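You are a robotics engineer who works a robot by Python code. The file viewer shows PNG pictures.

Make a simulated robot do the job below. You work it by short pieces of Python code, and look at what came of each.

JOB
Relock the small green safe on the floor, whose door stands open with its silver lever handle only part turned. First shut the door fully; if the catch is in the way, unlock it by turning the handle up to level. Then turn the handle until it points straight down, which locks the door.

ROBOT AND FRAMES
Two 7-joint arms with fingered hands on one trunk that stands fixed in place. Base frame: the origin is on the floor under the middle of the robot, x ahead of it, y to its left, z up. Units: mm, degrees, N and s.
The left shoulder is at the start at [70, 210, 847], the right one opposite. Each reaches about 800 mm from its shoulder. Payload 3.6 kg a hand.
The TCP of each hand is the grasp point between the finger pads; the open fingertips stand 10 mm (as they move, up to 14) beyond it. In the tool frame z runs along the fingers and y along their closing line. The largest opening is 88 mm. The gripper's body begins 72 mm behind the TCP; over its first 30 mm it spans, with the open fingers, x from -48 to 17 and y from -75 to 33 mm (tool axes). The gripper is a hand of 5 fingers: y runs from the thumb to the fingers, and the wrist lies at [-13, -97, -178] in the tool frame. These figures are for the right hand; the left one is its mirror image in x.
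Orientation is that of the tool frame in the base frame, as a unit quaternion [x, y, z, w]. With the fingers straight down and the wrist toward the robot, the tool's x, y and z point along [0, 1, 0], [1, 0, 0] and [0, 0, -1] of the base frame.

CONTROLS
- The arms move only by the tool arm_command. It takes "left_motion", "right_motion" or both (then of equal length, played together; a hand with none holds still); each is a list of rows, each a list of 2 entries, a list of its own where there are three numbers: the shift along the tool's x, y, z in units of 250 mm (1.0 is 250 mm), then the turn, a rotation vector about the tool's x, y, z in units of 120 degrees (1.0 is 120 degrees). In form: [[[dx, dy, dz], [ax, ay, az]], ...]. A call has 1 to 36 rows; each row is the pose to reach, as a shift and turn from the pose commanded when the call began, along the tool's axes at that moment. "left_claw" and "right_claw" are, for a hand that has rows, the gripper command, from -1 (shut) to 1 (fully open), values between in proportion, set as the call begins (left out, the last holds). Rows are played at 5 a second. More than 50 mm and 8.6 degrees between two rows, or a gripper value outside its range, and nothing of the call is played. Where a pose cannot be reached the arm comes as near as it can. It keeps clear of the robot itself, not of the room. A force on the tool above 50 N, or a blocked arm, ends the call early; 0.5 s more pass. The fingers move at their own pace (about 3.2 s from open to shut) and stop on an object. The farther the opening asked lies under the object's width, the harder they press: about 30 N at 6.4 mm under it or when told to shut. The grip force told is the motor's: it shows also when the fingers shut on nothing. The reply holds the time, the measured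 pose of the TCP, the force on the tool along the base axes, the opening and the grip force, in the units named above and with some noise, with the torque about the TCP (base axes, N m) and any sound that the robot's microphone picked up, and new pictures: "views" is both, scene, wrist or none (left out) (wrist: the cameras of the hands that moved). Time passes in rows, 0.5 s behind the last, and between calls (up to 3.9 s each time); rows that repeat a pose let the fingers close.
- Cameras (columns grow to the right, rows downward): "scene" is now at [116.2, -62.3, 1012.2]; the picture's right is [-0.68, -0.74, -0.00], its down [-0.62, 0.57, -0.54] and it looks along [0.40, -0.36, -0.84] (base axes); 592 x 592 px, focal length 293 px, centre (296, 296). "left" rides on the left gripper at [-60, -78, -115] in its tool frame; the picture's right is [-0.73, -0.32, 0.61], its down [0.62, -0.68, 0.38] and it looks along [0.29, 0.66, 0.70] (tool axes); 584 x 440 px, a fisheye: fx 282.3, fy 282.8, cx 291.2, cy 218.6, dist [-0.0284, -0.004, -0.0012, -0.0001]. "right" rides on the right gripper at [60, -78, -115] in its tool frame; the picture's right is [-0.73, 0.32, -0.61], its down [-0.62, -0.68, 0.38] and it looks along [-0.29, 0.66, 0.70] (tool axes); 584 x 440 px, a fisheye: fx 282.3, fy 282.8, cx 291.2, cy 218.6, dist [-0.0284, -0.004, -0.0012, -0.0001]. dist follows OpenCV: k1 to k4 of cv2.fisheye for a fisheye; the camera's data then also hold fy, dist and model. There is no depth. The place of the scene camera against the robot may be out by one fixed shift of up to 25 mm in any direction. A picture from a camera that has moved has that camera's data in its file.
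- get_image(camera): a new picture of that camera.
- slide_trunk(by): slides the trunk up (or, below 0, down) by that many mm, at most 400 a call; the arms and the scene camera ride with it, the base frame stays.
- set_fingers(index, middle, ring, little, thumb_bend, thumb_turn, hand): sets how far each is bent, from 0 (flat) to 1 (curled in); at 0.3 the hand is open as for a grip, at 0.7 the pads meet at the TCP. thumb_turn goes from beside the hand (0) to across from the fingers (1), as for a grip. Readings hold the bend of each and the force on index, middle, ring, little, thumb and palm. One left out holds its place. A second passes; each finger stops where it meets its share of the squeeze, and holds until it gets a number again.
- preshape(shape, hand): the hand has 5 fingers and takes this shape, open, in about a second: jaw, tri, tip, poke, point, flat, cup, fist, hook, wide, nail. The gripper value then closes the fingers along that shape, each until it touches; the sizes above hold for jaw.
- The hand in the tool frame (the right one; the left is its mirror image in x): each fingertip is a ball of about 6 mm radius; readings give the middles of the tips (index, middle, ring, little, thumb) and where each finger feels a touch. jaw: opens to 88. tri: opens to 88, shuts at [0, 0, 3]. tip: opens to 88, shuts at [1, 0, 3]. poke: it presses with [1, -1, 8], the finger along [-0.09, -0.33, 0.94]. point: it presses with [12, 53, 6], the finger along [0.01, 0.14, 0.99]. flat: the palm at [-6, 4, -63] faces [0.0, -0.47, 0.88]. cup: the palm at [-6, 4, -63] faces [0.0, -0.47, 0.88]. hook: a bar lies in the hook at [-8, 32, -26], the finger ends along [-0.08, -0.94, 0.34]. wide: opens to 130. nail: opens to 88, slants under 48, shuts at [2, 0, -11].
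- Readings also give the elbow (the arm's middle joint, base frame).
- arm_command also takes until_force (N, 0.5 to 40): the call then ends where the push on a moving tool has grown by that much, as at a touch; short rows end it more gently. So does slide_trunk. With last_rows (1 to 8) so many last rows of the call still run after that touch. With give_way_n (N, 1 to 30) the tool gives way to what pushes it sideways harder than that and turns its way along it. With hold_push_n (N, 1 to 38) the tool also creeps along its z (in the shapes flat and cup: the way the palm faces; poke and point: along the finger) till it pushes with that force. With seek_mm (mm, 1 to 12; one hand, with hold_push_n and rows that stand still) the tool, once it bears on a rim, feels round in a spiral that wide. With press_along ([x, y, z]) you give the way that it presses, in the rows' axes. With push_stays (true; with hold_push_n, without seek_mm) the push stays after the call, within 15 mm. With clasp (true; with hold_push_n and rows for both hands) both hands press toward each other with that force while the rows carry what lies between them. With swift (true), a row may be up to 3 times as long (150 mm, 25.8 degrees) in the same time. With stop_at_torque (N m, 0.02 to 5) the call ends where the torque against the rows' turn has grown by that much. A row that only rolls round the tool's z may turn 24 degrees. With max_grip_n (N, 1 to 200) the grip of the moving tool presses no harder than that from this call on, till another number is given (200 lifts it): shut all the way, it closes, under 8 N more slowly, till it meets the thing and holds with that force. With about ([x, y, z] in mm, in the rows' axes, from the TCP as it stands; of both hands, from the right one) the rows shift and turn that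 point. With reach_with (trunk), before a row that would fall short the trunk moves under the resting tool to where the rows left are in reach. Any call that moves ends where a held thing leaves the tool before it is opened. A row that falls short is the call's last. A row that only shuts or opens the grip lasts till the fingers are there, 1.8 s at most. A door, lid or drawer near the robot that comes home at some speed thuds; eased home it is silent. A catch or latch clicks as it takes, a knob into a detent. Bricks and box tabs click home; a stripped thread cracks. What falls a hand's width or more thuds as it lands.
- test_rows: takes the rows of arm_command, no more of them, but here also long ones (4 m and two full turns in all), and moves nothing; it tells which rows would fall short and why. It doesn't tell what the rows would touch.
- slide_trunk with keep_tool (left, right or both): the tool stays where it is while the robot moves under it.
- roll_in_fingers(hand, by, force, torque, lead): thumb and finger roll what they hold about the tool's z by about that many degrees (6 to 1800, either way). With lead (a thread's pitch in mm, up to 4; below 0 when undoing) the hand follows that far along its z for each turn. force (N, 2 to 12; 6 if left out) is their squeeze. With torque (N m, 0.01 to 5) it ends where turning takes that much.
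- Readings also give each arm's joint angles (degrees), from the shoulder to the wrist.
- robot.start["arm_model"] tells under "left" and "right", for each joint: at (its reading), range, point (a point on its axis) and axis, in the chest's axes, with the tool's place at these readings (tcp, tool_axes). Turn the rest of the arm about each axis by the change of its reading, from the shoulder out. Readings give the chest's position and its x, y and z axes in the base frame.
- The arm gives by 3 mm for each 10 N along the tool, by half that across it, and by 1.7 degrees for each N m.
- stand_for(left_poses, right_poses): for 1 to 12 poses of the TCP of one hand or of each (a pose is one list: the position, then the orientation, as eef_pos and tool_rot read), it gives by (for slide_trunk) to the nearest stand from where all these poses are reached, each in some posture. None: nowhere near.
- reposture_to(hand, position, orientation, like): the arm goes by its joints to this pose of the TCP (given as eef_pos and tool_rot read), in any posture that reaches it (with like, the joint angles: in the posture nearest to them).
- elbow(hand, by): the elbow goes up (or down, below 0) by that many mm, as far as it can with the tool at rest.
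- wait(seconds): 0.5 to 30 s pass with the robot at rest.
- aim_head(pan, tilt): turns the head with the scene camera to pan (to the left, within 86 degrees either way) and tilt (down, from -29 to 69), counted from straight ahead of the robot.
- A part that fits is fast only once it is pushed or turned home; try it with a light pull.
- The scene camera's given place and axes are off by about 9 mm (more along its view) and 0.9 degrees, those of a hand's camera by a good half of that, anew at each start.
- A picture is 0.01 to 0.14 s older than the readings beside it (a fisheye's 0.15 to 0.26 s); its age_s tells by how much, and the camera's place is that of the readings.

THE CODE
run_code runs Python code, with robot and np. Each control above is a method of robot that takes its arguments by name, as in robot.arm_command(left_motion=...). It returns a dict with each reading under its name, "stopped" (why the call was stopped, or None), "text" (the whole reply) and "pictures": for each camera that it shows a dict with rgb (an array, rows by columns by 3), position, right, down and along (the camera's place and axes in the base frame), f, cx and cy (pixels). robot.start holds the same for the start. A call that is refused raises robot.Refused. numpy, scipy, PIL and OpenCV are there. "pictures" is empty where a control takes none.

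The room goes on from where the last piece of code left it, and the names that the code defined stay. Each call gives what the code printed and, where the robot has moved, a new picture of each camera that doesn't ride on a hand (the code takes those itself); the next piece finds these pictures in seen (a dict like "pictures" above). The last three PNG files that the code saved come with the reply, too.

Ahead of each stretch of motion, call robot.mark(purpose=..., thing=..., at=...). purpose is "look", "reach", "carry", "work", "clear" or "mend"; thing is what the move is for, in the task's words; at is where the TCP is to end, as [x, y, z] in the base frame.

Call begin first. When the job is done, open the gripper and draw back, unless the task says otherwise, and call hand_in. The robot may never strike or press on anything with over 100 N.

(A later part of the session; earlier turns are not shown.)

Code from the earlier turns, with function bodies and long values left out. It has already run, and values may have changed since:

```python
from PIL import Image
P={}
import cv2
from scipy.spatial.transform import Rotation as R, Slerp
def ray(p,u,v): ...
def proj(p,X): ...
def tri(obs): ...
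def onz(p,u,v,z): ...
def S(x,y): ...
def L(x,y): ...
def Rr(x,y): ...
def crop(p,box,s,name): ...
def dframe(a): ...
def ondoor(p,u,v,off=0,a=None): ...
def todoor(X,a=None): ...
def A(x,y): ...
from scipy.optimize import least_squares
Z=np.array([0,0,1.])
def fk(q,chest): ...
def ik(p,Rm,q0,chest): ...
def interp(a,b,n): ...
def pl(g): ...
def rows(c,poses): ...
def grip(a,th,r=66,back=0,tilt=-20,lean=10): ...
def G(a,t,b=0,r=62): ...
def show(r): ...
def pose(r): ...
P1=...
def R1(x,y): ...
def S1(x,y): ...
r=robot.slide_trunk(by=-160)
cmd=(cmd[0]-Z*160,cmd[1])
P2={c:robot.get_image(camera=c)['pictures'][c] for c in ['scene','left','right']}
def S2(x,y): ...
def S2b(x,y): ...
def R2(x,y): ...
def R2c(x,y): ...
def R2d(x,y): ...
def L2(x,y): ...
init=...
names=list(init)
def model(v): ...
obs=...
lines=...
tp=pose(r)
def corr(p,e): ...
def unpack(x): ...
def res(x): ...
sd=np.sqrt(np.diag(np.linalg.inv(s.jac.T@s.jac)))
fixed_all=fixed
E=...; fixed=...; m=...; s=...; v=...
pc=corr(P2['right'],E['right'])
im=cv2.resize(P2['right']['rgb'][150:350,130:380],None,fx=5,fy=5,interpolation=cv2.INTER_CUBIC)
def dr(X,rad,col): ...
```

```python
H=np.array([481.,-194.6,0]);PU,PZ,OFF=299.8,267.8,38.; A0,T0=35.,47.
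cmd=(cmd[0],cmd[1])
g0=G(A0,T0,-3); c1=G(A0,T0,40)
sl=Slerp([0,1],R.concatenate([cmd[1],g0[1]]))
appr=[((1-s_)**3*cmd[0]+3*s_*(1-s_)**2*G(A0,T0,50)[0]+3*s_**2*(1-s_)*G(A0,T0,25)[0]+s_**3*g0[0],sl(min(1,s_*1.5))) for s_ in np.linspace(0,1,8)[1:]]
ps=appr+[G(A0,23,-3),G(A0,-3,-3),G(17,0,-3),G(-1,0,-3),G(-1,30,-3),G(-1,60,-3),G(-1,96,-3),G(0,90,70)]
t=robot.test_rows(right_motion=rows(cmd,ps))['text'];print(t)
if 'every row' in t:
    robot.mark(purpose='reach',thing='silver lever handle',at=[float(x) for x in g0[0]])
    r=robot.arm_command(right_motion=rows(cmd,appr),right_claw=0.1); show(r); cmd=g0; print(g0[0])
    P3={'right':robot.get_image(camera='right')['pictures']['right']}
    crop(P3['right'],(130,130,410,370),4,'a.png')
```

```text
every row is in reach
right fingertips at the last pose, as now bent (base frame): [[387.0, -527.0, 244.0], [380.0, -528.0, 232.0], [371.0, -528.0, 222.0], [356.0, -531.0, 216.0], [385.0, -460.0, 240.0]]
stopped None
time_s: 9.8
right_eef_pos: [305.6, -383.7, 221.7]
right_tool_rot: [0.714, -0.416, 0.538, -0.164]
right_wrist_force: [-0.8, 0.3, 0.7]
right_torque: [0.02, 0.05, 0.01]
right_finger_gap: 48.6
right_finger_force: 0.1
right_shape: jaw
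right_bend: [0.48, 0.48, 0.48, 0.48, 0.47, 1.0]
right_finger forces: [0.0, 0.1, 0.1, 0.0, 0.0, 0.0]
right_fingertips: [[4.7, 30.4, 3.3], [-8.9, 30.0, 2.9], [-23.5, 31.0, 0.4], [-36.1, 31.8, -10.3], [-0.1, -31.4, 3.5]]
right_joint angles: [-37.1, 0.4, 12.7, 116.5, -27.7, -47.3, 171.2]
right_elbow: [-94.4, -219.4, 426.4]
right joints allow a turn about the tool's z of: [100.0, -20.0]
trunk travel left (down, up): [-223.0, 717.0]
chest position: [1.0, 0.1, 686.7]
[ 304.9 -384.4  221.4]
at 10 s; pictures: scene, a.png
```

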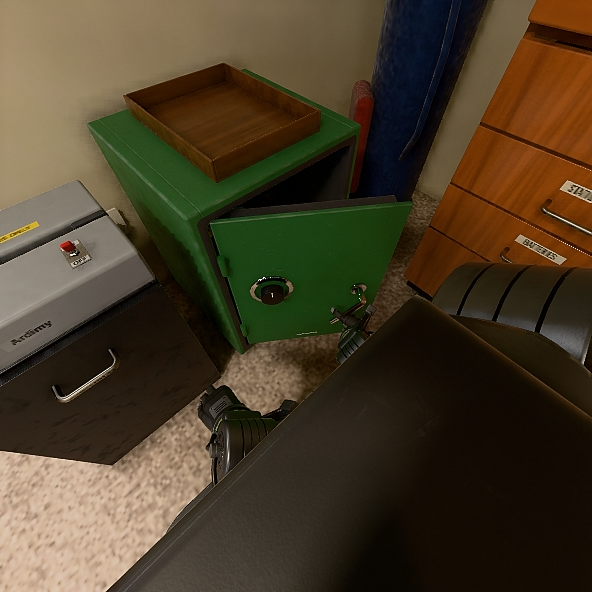

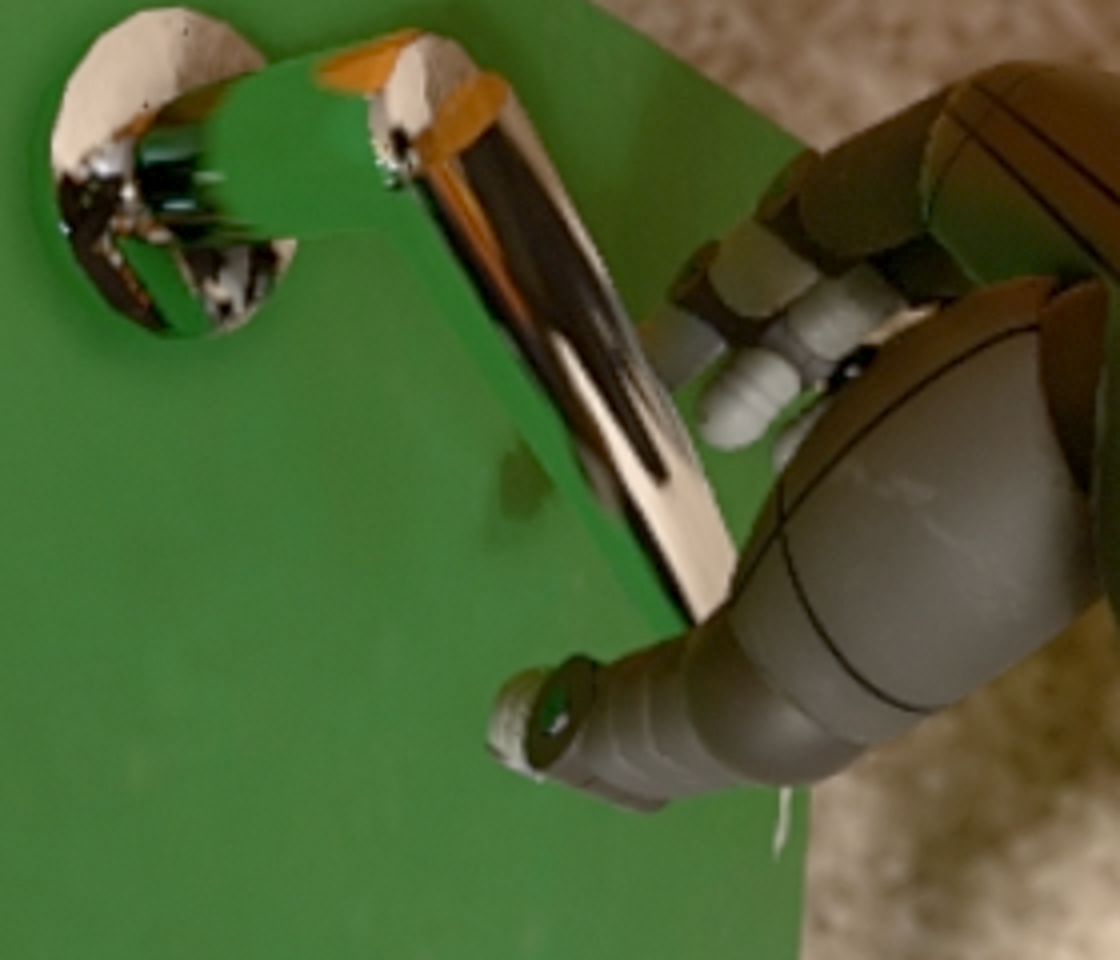

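```python
P3['right']['name']='right'
def R3(x,y): return (P3['right'],130+x/4-.5,130+y/4-.5)
obs['rose'].append(R3(178,172)); obs['hub'].append(R3(445,105))
lines=[l for l in lines if l[0]!='piv']
edges=[R3(527,120),R3(608,270),R3(672,400),R3(735,548),R3(388,240),R3(490,395),R3(570,505),R3(652,622),
       R2c(245,420),R2c(420,670),R2c(590,940),R2c(132,545),R2c(320,770),R2c(505,1000),A(125,280),A(265,415),A(170,208),A(310,315),S2b(680,508),S2b(260,748),S1(790,638),S1(640,716)]
def res2(x):
    v,E=unpack(x[:-1]);m=model(v);o=[(v['blz']-2)/2.5];l=m['tip']-m['piv']
    for p,a,b in edges:
        c,d=ray(corr(p,E[p['name']]),a,b);nn=np.cross(l,d);nn/=np.linalg.norm(nn)
        o.append((abs((m['piv']-c)@nn)-x[-1])*283/np.linalg.norm(m['piv']+l/2-c))
    return np.r_[res(x[:-1]),o]
s2=least_squares(res2,np.r_[s.x,8],loss='soft_l1');v,E=unpack(s2.x[:-1]);m=model(v)
print({k:round(float(v[k]),1) for k in names},s2.x[-1]);print(E);print(s2.fun[-22:]);print(m['piv'],m['tip'],m['k1'])
tp=pose(r)
for rr in (0,50,62,75,90): print(rr,tp[1].inv().apply(m['piv']+(m['tip']-m['piv'])*rr/v['Ln']-tp[0]))
```

```text
{'hx': 485.2, 'hy': -197.5, 'a': 34.8, 'W': 355.8, 'zt': 513.8, 'zb': 26.2, 'pu': 299.5, 'pz': 270.3, 'hub': 45.4, 'off': 43.7, 'Ln': 107.8, 'th': 49.1, 'du': 89.3, 'dn': 27.8, 'dz': 320.5, 'ku': -0.0, 'kn': 5.1, 'k1': 407.6, 'k2': 130.2, 'blx': 483.7, 'bly': -165.5, 'blz': 0.4, 'tlx': 482.8, 'tly': -162.3, 'tz': 546.9, 'trx': 484.1, 'try_': -577.7} 8.380957372636123
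{'scene': array([ -4.9,   6. , -12.5,   0.9,   0.1,   0. ]), 'left': array([-3.6, -0.5, -1.9, -0.2, -0. ,  0.1]), 'right': array([ 2.4,  5.1,  0.7, -0.4, -0.6,  0.1])}
[-0.5  1.   1.2 -1.   3.5  2.4  0.2 -1.5  1.1  1.9 -1.2 -0.1 -1.8 -1.3
 -2.4 -0.2 -0.6 -0.6  0.5 -0.3  0.3 -0.3]
[ 278.6 -418.6  270.3] [ 318.8 -360.6  188.8] [ 481.  -194.6  407.6]
0 [ 55.6  -0.9 -34.9]
50 [12.4  0.9 -9.8]
62 [ 2.   1.4 -3.8]
75 [-9.3  1.8  2.7]
90 [-22.2   2.4  10.2]
at 10 s; pictures: none, as the robot has not moved
```

```python
r=robot.arm_command(right_motion=[[[0,0,0],[0,0,0]]],right_claw=-1); show(r)
P4={'right':robot.get_image(camera='right')['pictures']['right']}
crop(P4['right'],(130,130,410,370),4,'a.png')
```

```text
stopped None
time_s: 12.3
right_eef_pos: [305.9, -383.2, 221.6]
right_tool_rot: [0.719, -0.414, 0.534, -0.162]
right_wrist_force: [2.4, 1.1, -0.7]
right_mean force: [-0.06, 0.04, 0.05]
right_torque: [-0.12, 0.3, 0.08]
right_finger_gap: 4.4
right_finger_force: 30.2
right_shape: jaw
right_bend: [0.71, 0.66, 0.67, 0.71, 0.65, 1.0]
right_finger forces: [12.3, 8.3, 10.5, 0.0, 29.3, 0.0]
right_fingertips: [[4.6, 3.9, 3.3], [-8.0, 10.3, 3.1], [-23.9, 8.8, 1.5], [-36.4, 4.1, -10.8], [0.7, -10.8, 2.2]]
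right_touch: [[4.6, 5.1, -2.3], [-9.5, 6.6, 2.3], [-22.8, 6.4, 2.2], -, [-0.3, -9.6, -2.9]]
right_joint angles: [-37.1, 0.7, 12.5, 116.5, -27.7, -47.9, 170.8]
right_elbow: [-91.6, -219.9, 428.8]
right joints allow a turn about the tool's z of: [100.0, -20.0]
trunk travel left (down, up): [-223.0, 717.0]
chest position: [1.1, 0.1, 686.7]
at 12 s; pictures: scene, a.png
```

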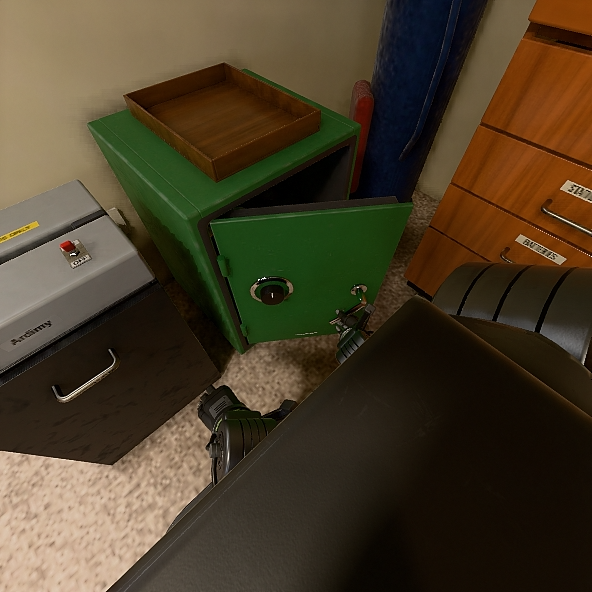

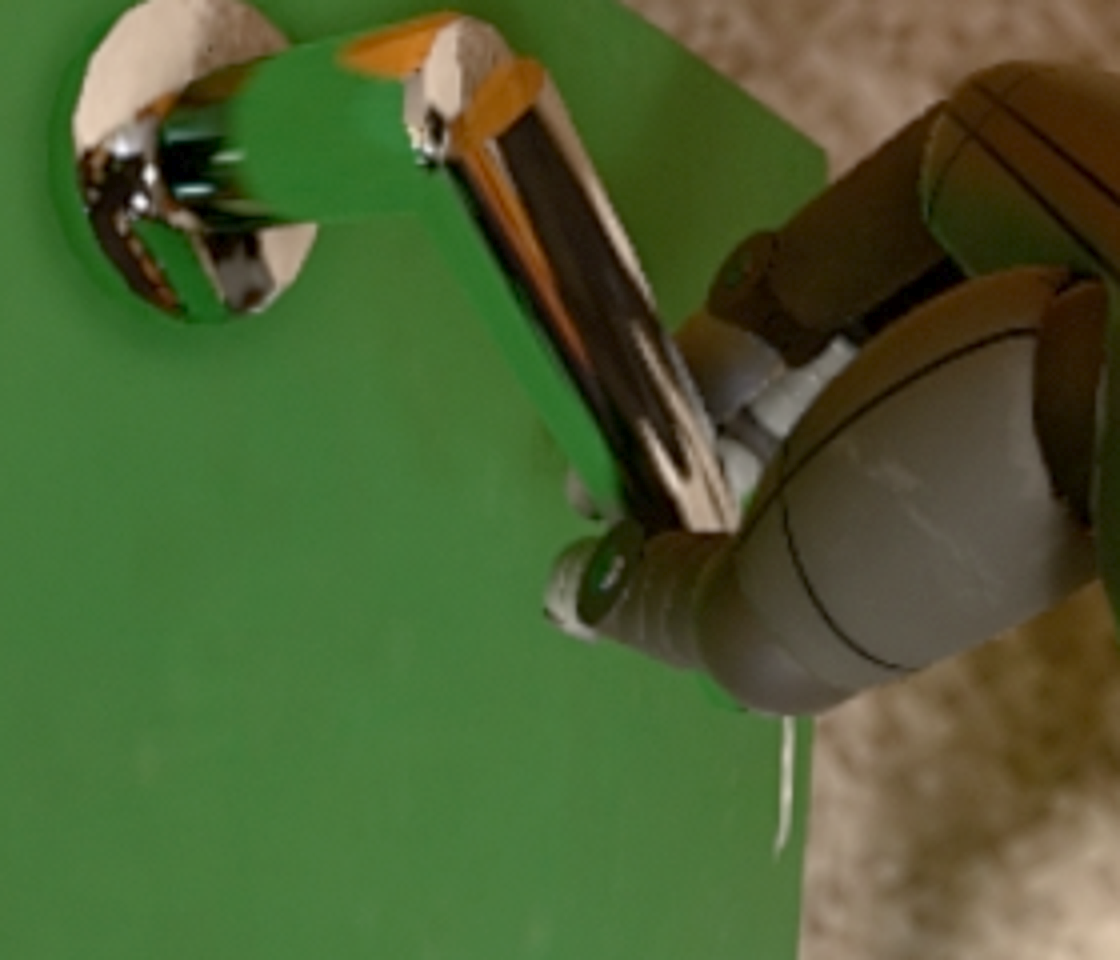

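```python
PU,PZ,OFF=299.6,269.3,38.5
def F(a,th): return grip(a,th,r=0,tilt=0,lean=0)
f0=F(35.5,48); rel=(f0[1].inv().apply(cmd[0]-f0[0]),f0[1].inv()*cmd[1])
def Hd(a,th):
    f=F(a,th); return f[0]+f[1].apply(rel[0]),f[1]*rel[1]
ps=[Hd(35.5-21.5*s_**1.5,48-47*min(1,s_*1.2)) for s_ in np.linspace(0,1,16)[1:]]
t=robot.test_rows(right_motion=rows(cmd,ps+[Hd(7,0),Hd(-1,0)]+[Hd(-1,k) for k in range(8,97,8)]))['text'];print(t)
if 'every row' in t:
    robot.mark(purpose='work',thing='safe door, by its lever handle turned up to level',at=[float(x) for x in ps[-1][0]])
    r=robot.arm_command(right_motion=rows(cmd,ps),until_force=25); show(r); cmd=ps[-1]; print(cmd[0],cmd[1].as_quat().round(3).tolist())
    P5={c:robot.get_image(camera=c)['pictures'][c] for c in ['scene','right']}
    crop(P5['right'],(0,0,584,440),2,'a.png');crop(P5['scene'],(180,110,420,360),5,'b.png')
```

```text
every row is in reach
right fingertips at the last pose, as now bent (base frame): [[458.0, -505.0, 209.0], [452.0, -512.0, 199.0], [442.0, -513.0, 186.0], [426.0, -509.0, 181.0], [455.0, -491.0, 205.0]]
stopped stopped in row 6 (right hand): the held thing left the tool; the commanded pose is now the measured one
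time_s: 14.7
right_eef_pos: [325.0, -387.7, 237.2]
right_tool_rot: [0.645, -0.437, 0.53, -0.335]
right_wrist_force: [-3.5, -0.5, -5.4]
right_torque: [-0.2, -0.1, 0.21]
right_finger_gap: 0.9
right_finger_force: 2.8
right_shape: jaw
right_bend: [0.74, 0.69, 0.59, 0.72, 0.69, 1.0]
right_finger forces: [15.8, 0.0, 4.6, 0.0, 0.0, 0.2]
right_fingertips: [[4.5, -6.2, -0.4], [-10.3, 7.4, 3.8], [-23.8, 19.1, 0.1], [-35.5, 0.0, -10.4], [-2.9, 0.8, -1.5]]
right_touch: [[7.5, -4.9, 3.7], -, [-26.3, 27.0, -14.0], -, -]
right_joint angles: [-40.4, 9.5, 17.2, 116.5, 5.2, -35.7, 165.0]
right_elbow: [-104.2, -270.3, 440.5]
right joints allow a turn about the tool's z of: [150.0, -30.0]
trunk travel left (down, up): [-222.0, 718.0]
chest position: [1.2, -0.3, 686.7]
stopped in row 6 (right hand): the held thing left the tool; the commanded pose is now the measured one
[ 391.9 -414.9  267.9] [0.565, -0.422, 0.426, -0.567]
at 15 s; pictures: scene, a.png, b.png
```

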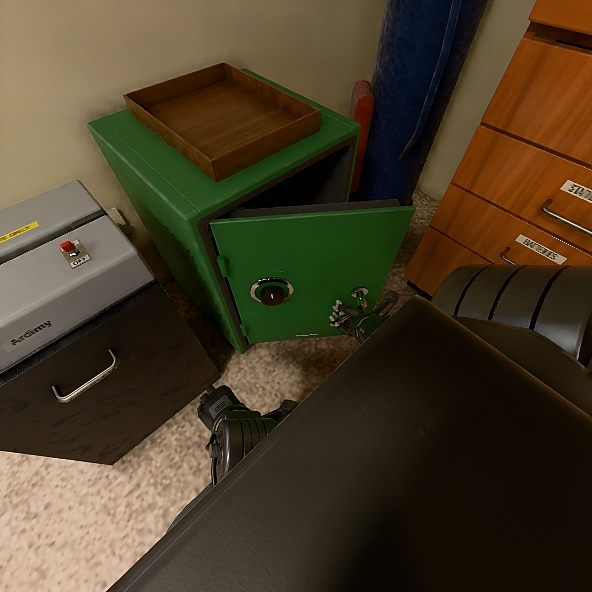

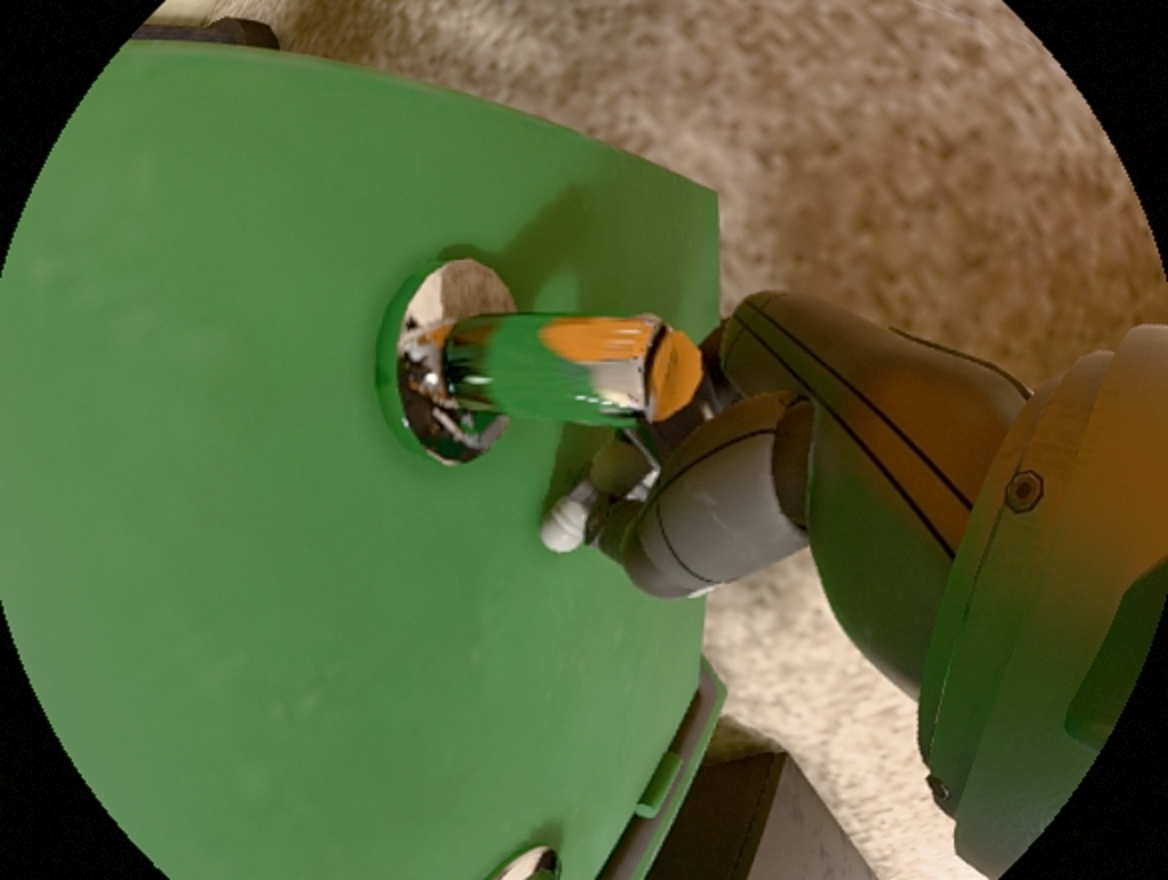

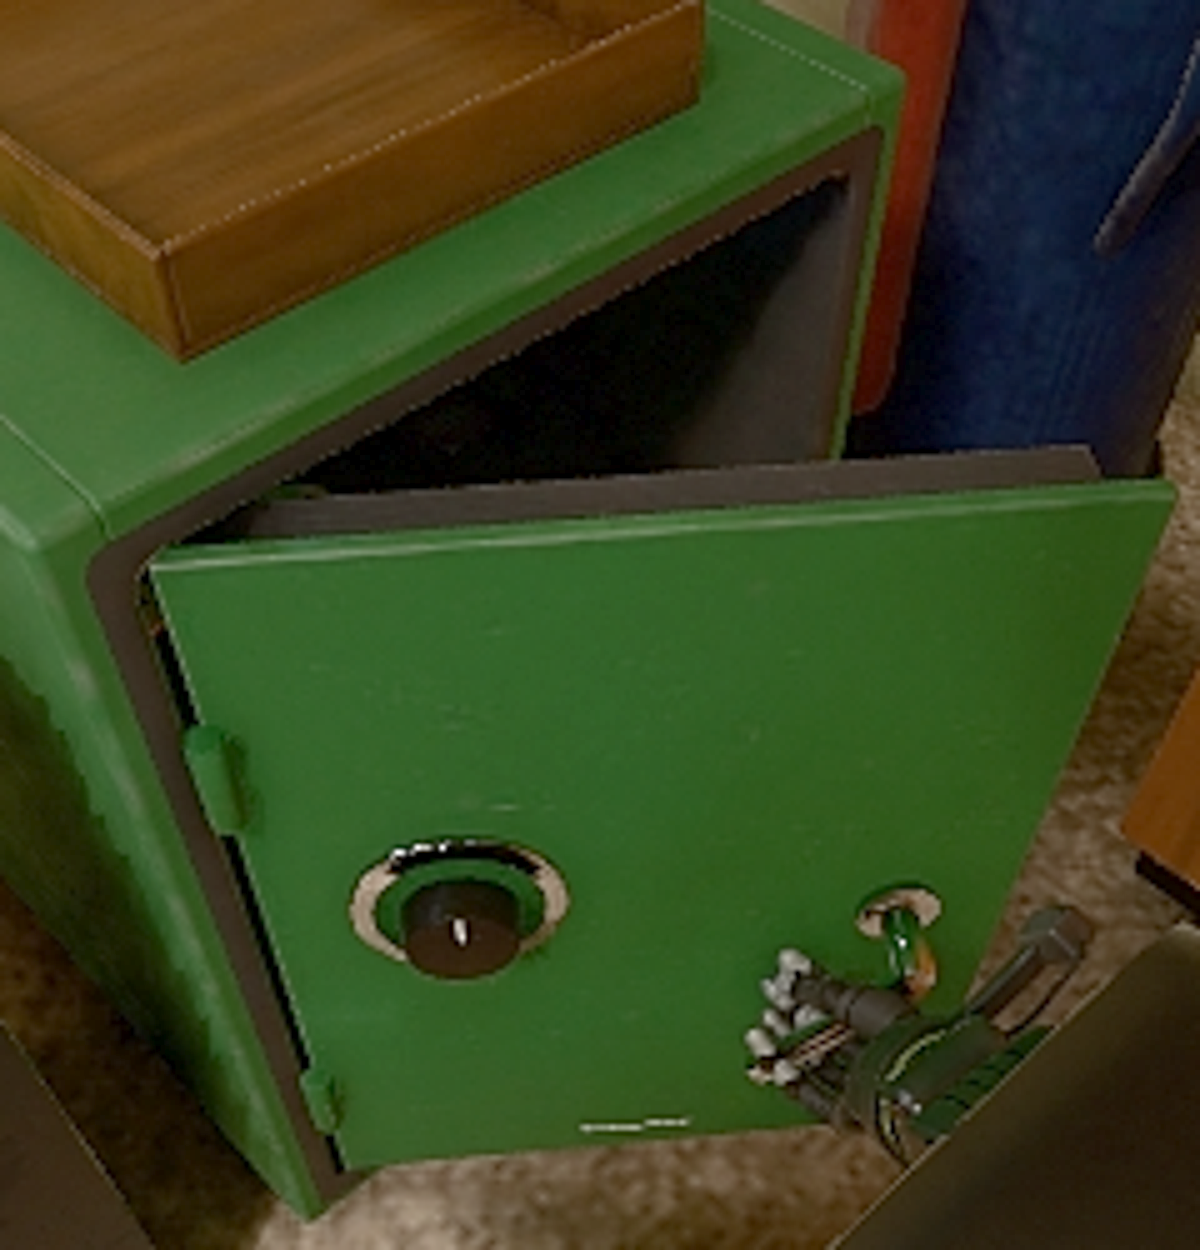

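```python
cmd=pose(r)
def C(p,c): return corr(p,E[c])
def D(a,u,n,z):
    uu,nn=dframe(np.radians(a));return H+uu*u+nn*n+Z*z
ps5=C(P5['scene'],'scene');pr5=C(P5['right'],'right')
for a in (34.8,36,36.5,37):
    print(a,(proj(ps5,D(a,355.8,-5.2,513.8))+.5-[180,110])*5,(proj(pr5,D(a,PU,0,PZ))+.5)*2,(proj(pr5,D(a,PU,40,PZ))+.5)*2,(proj(pr5,D(a,355.8,-5.2,26))+.5)*2)
for th in (48,44,40,36):
    print(th,(proj(ps5,grip(36.5,th,r=107)[0])+.5-[180,110])*5,(proj(ps5,grip(36.5,th,r=60)[0])+.5-[180,110])*5,[cmd[1].inv().apply(grip(36.5,th,r=k)[0]-cmd[0]) for k in (0,60,90,107)])
for f in r['right_fingertips']: print(todoor(cmd[0]+cmd[1].apply(f),np.radians(36.5))+[0,5.2,0])
crop(P5['scene'],(315,275,405,350),12,'b.png')
```

```text
34.8 [1162.5  475.4] [419.3 342.1] [589.1 339. ] [696.8 191.5]
36 [1170.1  489.2] [441.2 341.7] [622.8 344.5] [708.8 190.8]
36.5 [1173.1  495.1] [450.8 341.7] [637.3 347.1] [713.9 190.6]
37 [1176.1  500.9] [460.7 341.9] [652.1 350. ] [719.  190.4]
48 [ 749.  1072.3] [ 818.1 1033.1] [array([ 32.4,  -7.9, -58. ]), array([-13.4,  14.4, -26.1]), array([-36.2,  25.5, -10.2]), array([-49.2,  31.8,  -1.2])]
44 [ 739.6 1068.5] [ 812.9 1030.8] [array([ 32.4,  -7.9, -58. ]), array([-14.4,  10.4, -25.1]), array([-37.7,  19.6,  -8.6]), array([-50.9,  24.8,   0.7])]
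40 [ 730.9 1064.3] [ 808.2 1028.2] [array([ 32.4,  -7.9, -58. ]), array([-15.1,   6.4, -24.2]), array([-38.9,  13.5,  -7.3]), array([-52.3,  17.6,   2.3])]
36 [ 722.9 1059.6] [ 803.9 1025.4] [array([ 32.4,  -7.9, -58. ]), array([-15.6,   2.3, -23.5]), array([-39.6,   7.4,  -6.2]), array([-53.2,  10.3,   3.6])]
[248.7  13.8 244.6]
[241.9  18.3 225.7]
[239.6  28.5 210.8]
[228.8  45.1 225.5]
[247.2  18.6 235.7]
at 15 s; pictures: b.png
```

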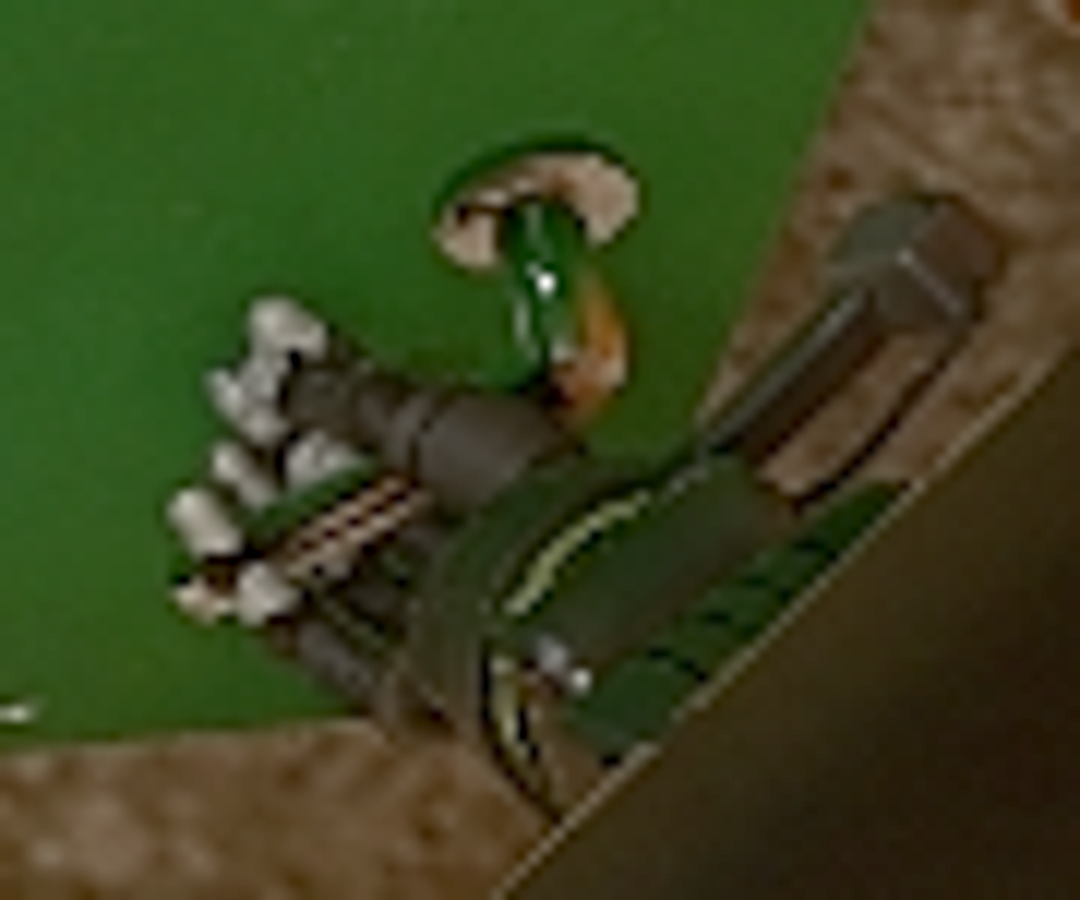

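```python
g1=G(36.2,48,1)
robot.mark(purpose='mend',thing='silver lever handle',at=[float(x) for x in g1[0]])
r=robot.arm_command(right_motion=rows(cmd,interp(cmd,g1,6)),right_claw=0.4); show(r); cmd=g1 if not r['stopped'] else pose(r)
def snap(sbox=(180,110,420,360),sc=5):
    Q={}
    for c in ['scene','right']:
        rr=robot.get_image(camera=c);Q[c]=C(rr['pictures'][c],c)
    crop(Q['right'],(0,0,584,440),2,'a.png');crop(Q['scene'],sbox,sc,'b.png');return Q
P6=snap()
```

```text
stopped None
time_s: 16.4
right_eef_pos: [296.7, -380.8, 225.3]
right_tool_rot: [0.712, -0.425, 0.539, -0.147]
right_wrist_force: [1.2, 0.0, -0.2]
right_torque: [-0.01, -0.01, -0.01]
right_finger_gap: 64.9
right_finger_force: 0.0
right_shape: jaw
right_bend: [0.41, 0.42, 0.42, 0.42, 0.4, 0.99]
right_finger forces: [0.0, 0.1, 0.0, 0.1, 0.0, 0.1]
right_fingertips: [[4.9, 36.4, 3.9], [-8.2, 36.8, 3.6], [-23.1, 36.7, -0.4], [-36.0, 38.9, -12.4], [0.1, -37.0, 3.1]]
right_joint angles: [-37.2, -3.6, 13.6, 117.8, -30.5, -48.0, 169.6]
right_elbow: [-93.6, -199.0, 425.9]
right joints allow a turn about the tool's z of: [100.0, -20.0]
trunk travel left (down, up): [-222.0, 718.0]
chest position: [1.0, 0.1, 686.3]
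at 16 s; pictures: scene, a.png, b.png
```

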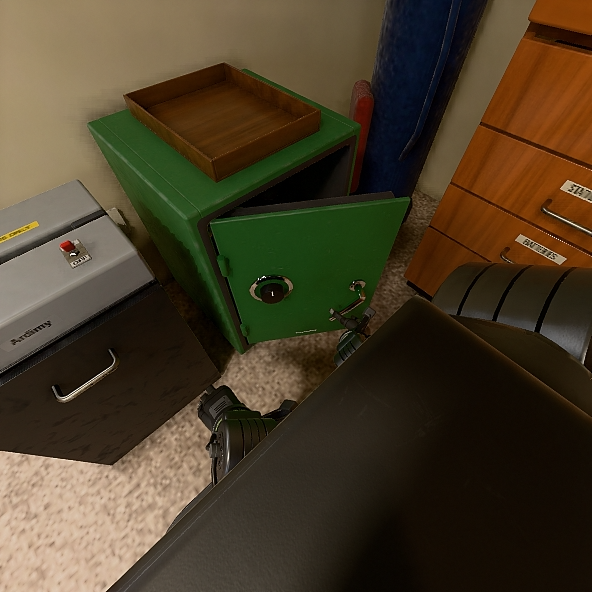

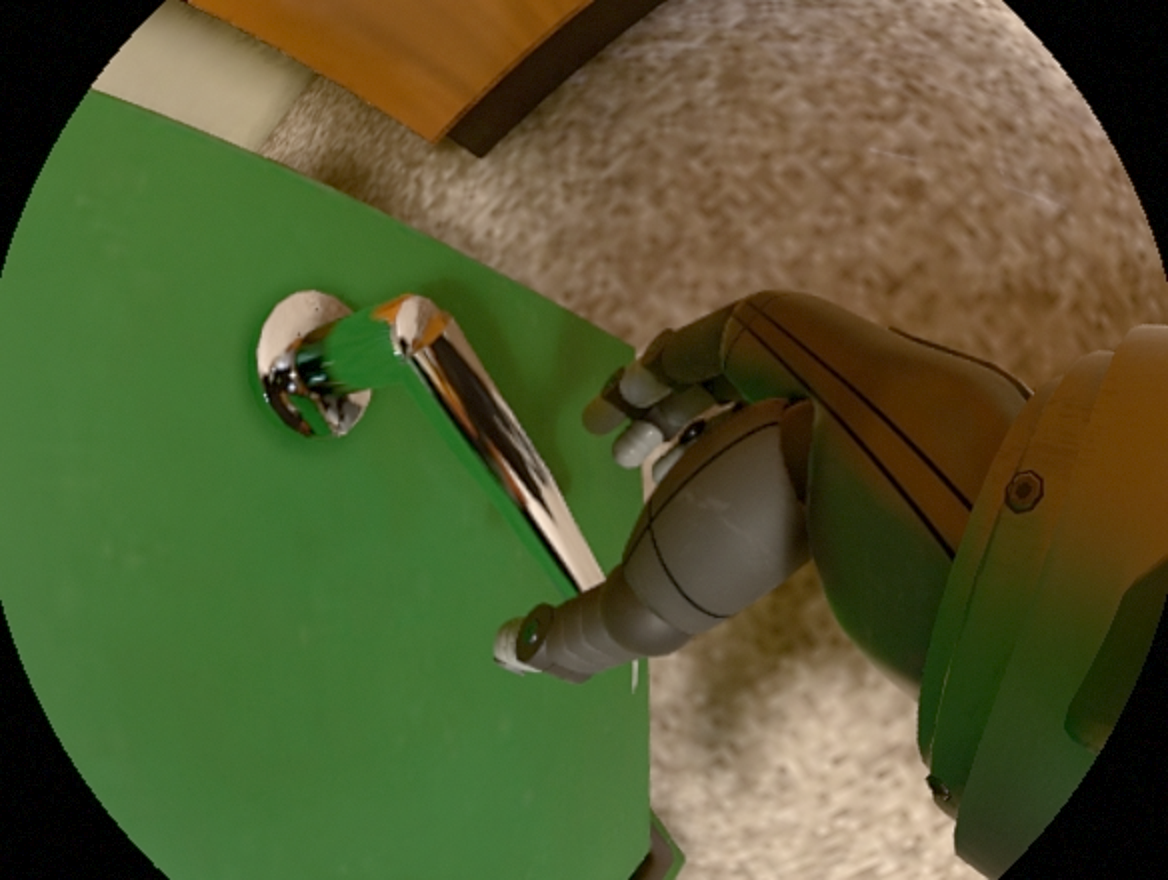

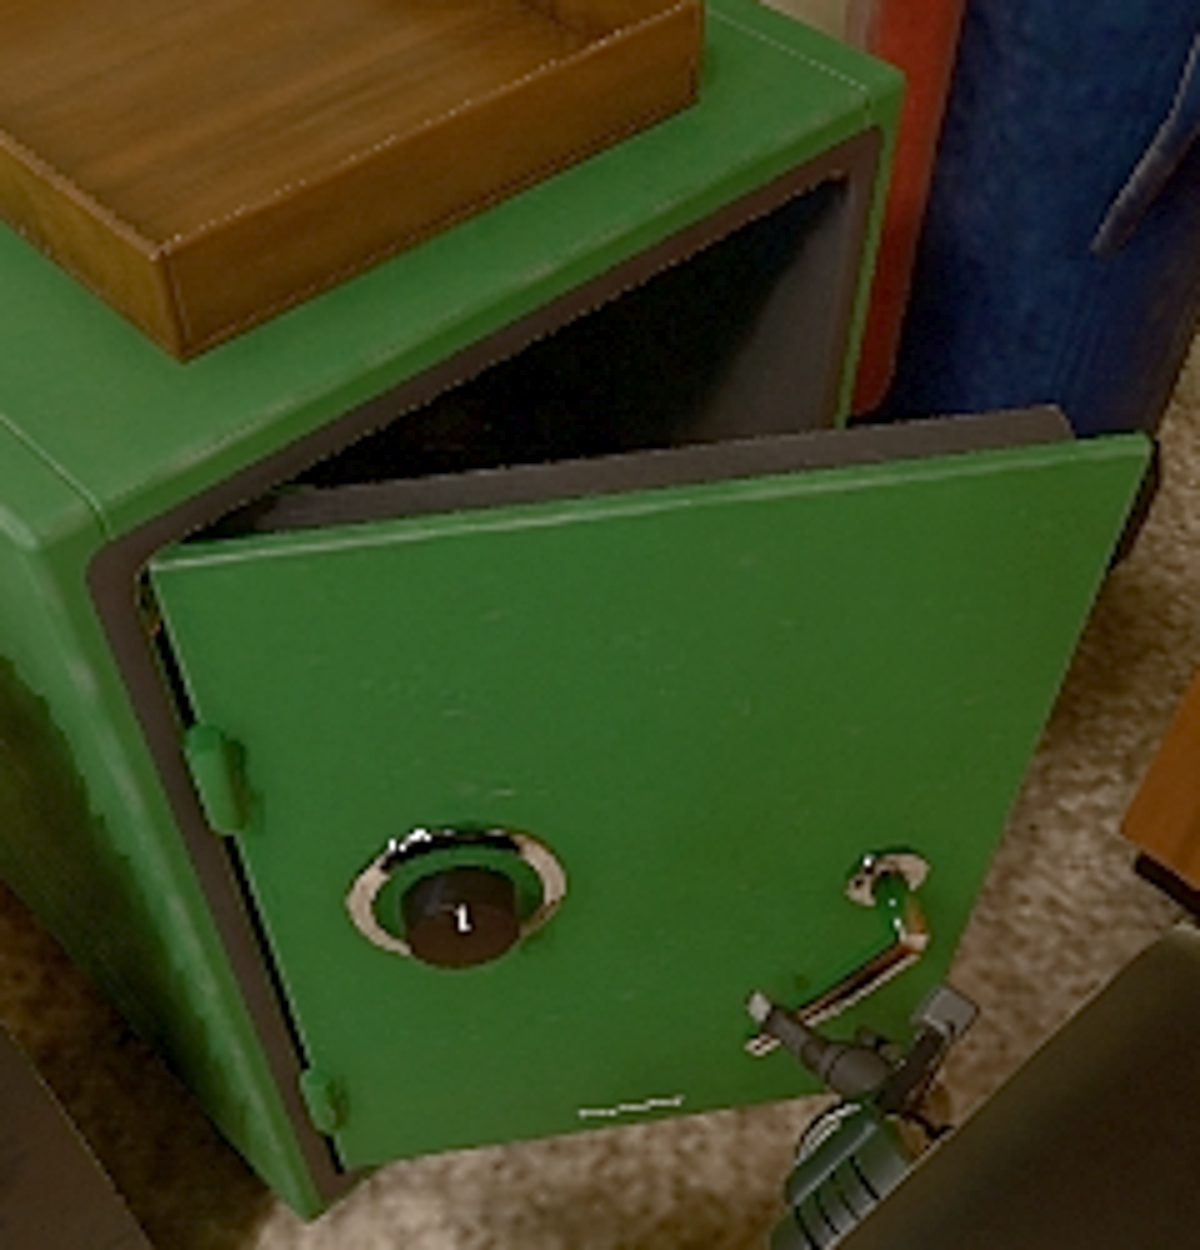

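```python
TIPS=np.array(r['right_fingertips'])
def K(a,th,rr=68,yoff=15,gap=0,tilt=-12,rel=0):
    f=F(a,th); Rh=R.from_euler('z',rel,degrees=True)*R.from_euler('y',tilt,degrees=True)
    deep=Rh.apply(TIPS)[:,2].max()+6
    loc=np.array([-rr,0,43.7-gap-deep])+R.from_euler('z',rel,degrees=True).apply([0,-yoff,0])
    return f[0]+f[1].apply(loc),f[1]*Rh
k0=K(33,48,tilt=-30)
ps=interp(cmd,k0,4)+[K(a,48,tilt=np.interp(a,[12,33],[-12,-30])) for a in np.linspace(33,-1,18)[1:]]
fut=[K(5,48,yoff=28),K(5,20,yoff=28),K(5,-6,yoff=28),K(-1,-3,yoff=28),K(-1,0,yoff=-26,rr=80),K(-1,45,yoff=-26,rr=80),K(-1,97,yoff=-26,rr=80),K(0,90,yoff=0,rr=80,gap=80)]
t=robot.test_rows(right_motion=rows(cmd,ps))['text'];print(t)
print(robot.test_rows(right_motion=rows(cmd,ps+fut))['text'])
if 'every row' in t:
    robot.mark(purpose='work',thing='safe door',at=[float(x) for x in K(0,48)[0]])
    r=robot.arm_command(right_motion=rows(cmd,ps),until_force=15); show(r); cmd=ps[-1] if not r['stopped'] else pose(r)
    print([(a,K(a,48)[0]) for a in (0,5,10)])
    P7=snap()
```

```text
every row is in reach
right fingertips at the last pose, as now bent (base frame): [[484.0, -469.0, 208.0], [481.0, -460.0, 198.0], [475.0, -452.0, 188.0], [460.0, -446.0, 180.0], [482.0, -411.0, 254.0]]
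every row is in reach
right fingertips at the last pose, as now bent (base frame): [[399.0, -532.0, 195.0], [396.0, -532.0, 181.0], [389.0, -532.0, 168.0], [375.0, -534.0, 158.0], [398.0, -458.0, 190.0]]
stopped stopped in row 21 (right hand): the force on the tool changed by as much as was asked; the commanded pose now lies on the row's line, as far along as the tool got
time_s: 25.0
right_eef_pos: [471.4, -439.9, 230.0]
right_tool_rot: [0.727, -0.23, 0.585, -0.275]
right_wrist_force: [-5.8, -1.4, -0.4]
right_torque: [0.08, -0.17, 0.16]
right_finger_gap: 62.5
right_finger_force: 0.1
right_shape: jaw
right_bend: [0.42, 0.42, 0.42, 0.42, 0.4, 0.99]
right_finger forces: [0.2, 0.0, 0.0, 0.1, 5.4, 0.0]
right_fingertips: [[5.4, 37.0, 2.7], [-9.1, 35.6, 2.1], [-23.1, 36.7, -0.4], [-36.5, 37.8, -10.8], [0.1, -37.0, 3.1]]
right_touch: [-, -, -, -, [2.7, -41.1, 8.9]]
right_joint angles: [-14.6, 18.3, 12.4, 88.8, -4.1, -23.2, 150.5]
right_elbow: [26.4, -311.8, 400.2]
right joints allow a turn about the tool's z of: [130.0, -100.0]
trunk travel left (down, up): [-222.0, 718.0]
chest position: [1.3, -0.3, 686.8]
heard: thud
stopped in row 21 (right hand): the force on the tool changed by as much as was asked; the commanded pose now lies on the row's line, as far along as the tool got
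[(0, array([ 475.4, -437.6,  228.8])), (5, array([ 454.2, -436.1,  228.8])), (10, array([ 433.3, -432.9,  228.8]))]
at 25 s; pictures: scene, a.png, b.png
```

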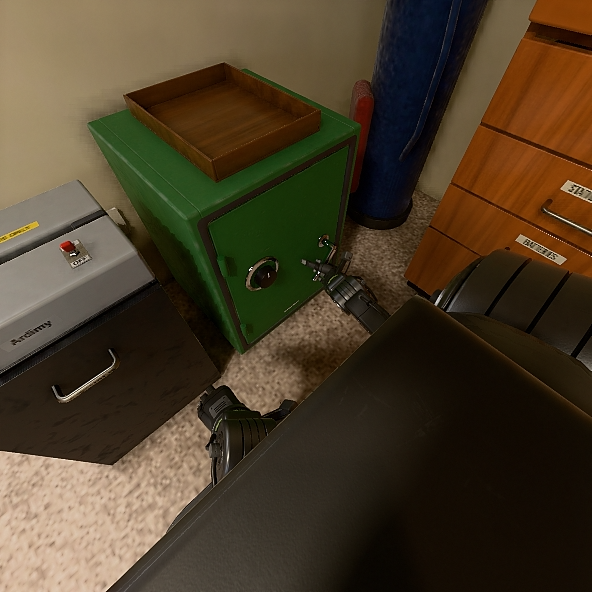

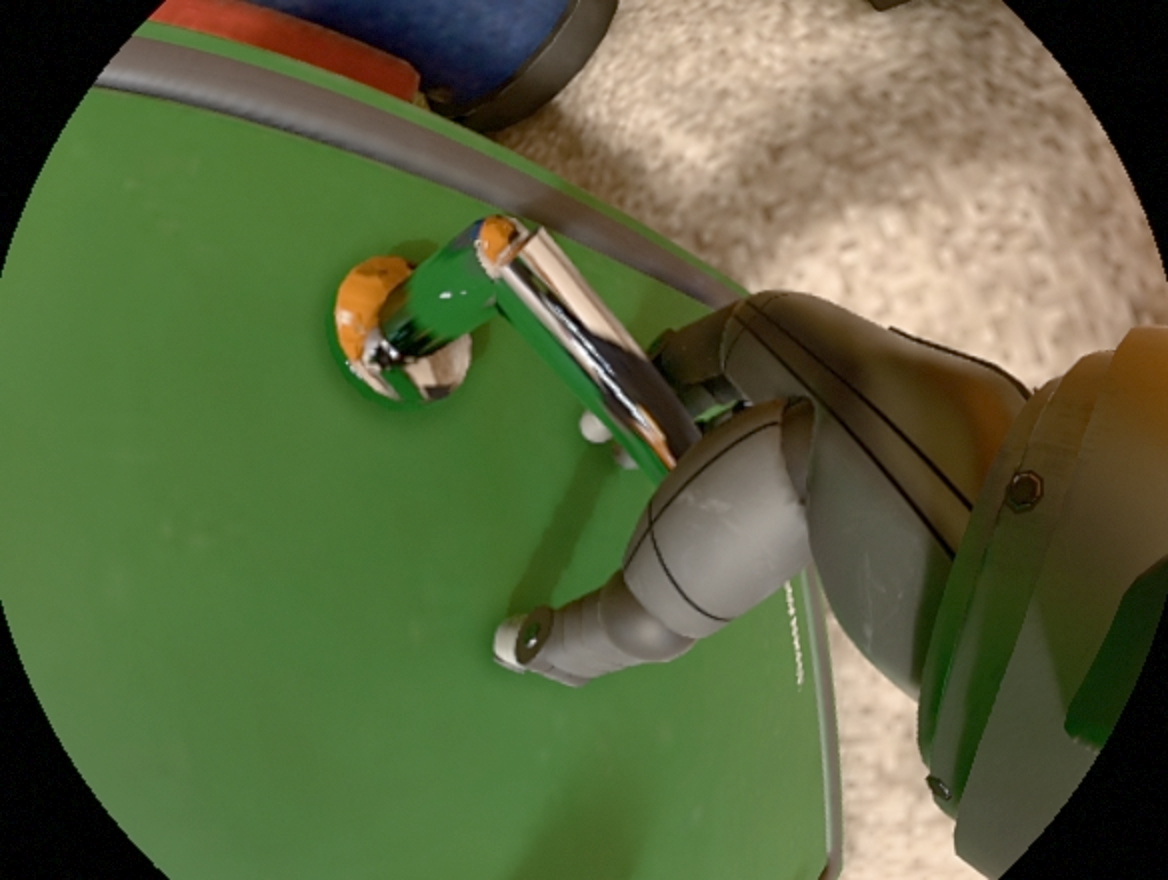

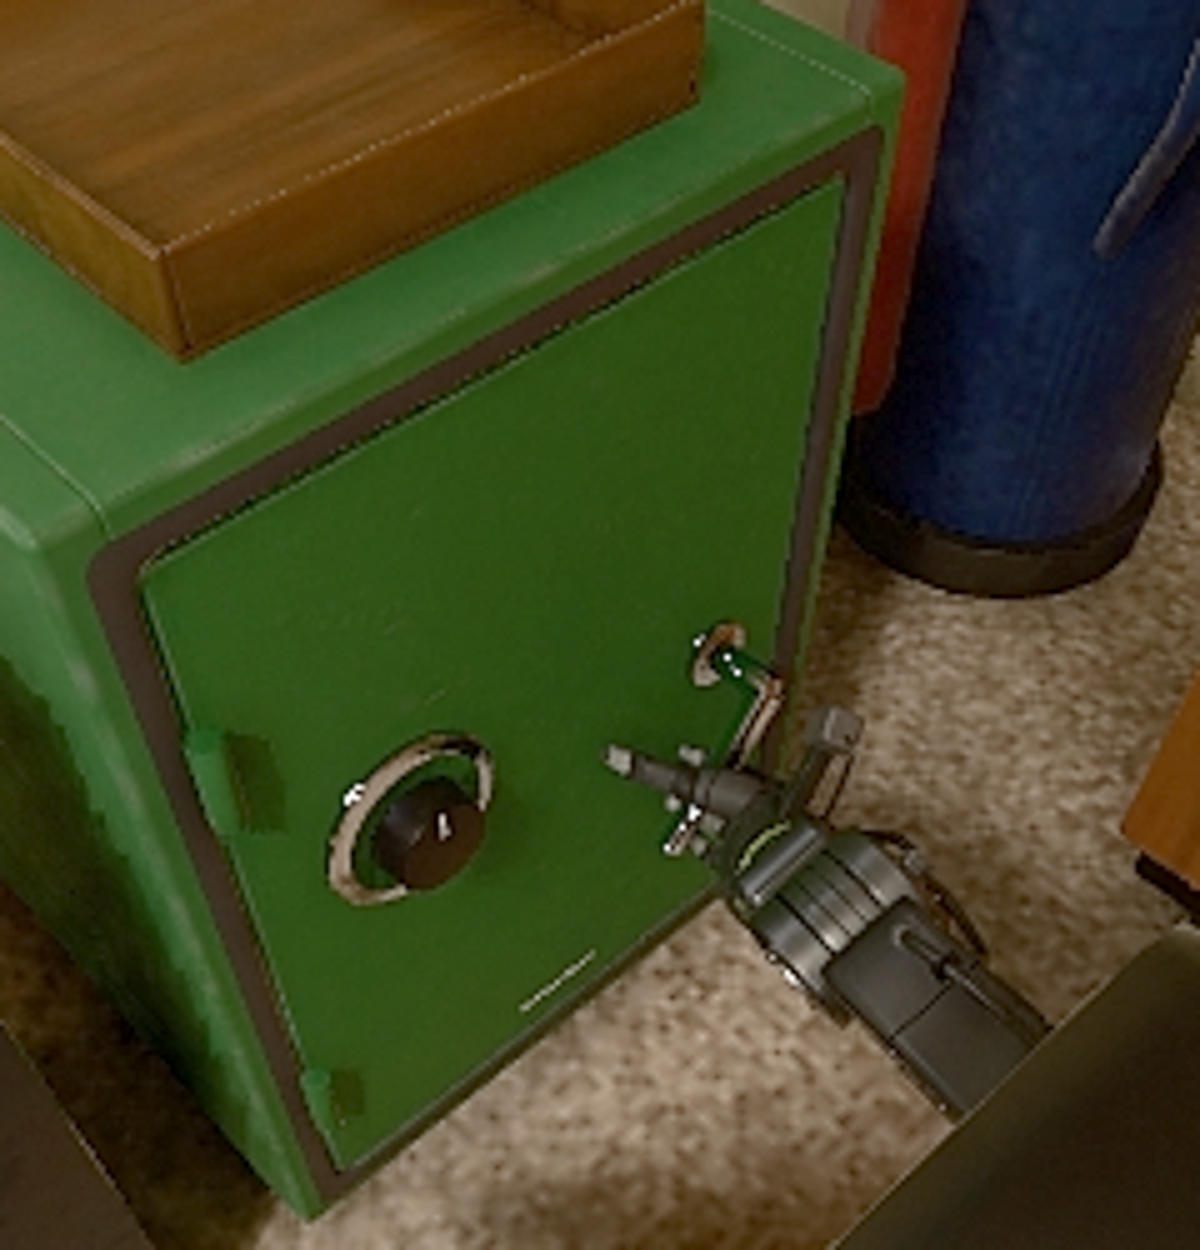

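```python
for a in (-1,0,1,2,4):
    print(a,(proj(P7['scene'],D(a,355.8,-5.2,513.8))+.5-[180,110])*5,(proj(P7['scene'],D(a,PU,0,PZ))+.5-[180,110])*5,(proj(P7['right'],D(a,PU,0,PZ))+.5)*2,(proj(P7['right'],D(a,PU,40,PZ))+.5)*2)
for th in (44,48,52): print(th,(proj(P7['scene'],grip(.5,th,r=107)[0])+.5-[180,110])*5,(proj(P7['right'],grip(.5,th,r=70)[0])+.5)*2)
X,e=tri([(P7['scene'],180+719/5-.5,110+653/5-.5),(P7['right'],403/2-.5,328/2-.5)]);print(X,e)
X,e=tri([(P7['scene'],180+772/5-.5,110+687/5-.5),(P7['right'],505/2-.5,243/2-.5)]);print(X,e)
crop(P7['scene'],(290,110,380,200),12,'a.png');crop(P2['scene'],(290,110,380,200),12,'b.png');crop(P7['right'],(40,0,380,220),4,'c.png')
```

```text
-1 [835.4 174.9] [712.1 651.4] [397.  330.5] [496.8 255.1]
0 [846.5 180.6] [718.9 656.4] [407.6 322.2] [513.9 246.2]
1 [857.4 186.5] [725.6 661.5] [418.9 313.9] [532.2 237.4]
2 [868.3 192.5] [732.3 666.8] [430.9 305.5] [551.6 228.7]
4 [889.9 204.9] [745.3 677.6] [457.2 288.6] [594.4 211.7]
44 [663.9 856.3] [690.1 489.8]
48 [670.3 856.6] [694.4 475.6]
52 [677.1 856.2] [697.8 461.2]
[ 481.4 -493.4  271.1] [1.1 1.1]
[ 447.9 -501.3  265. ] [0.9 0.9]
at 25 s; pictures: a.png, b.png, c.png
```

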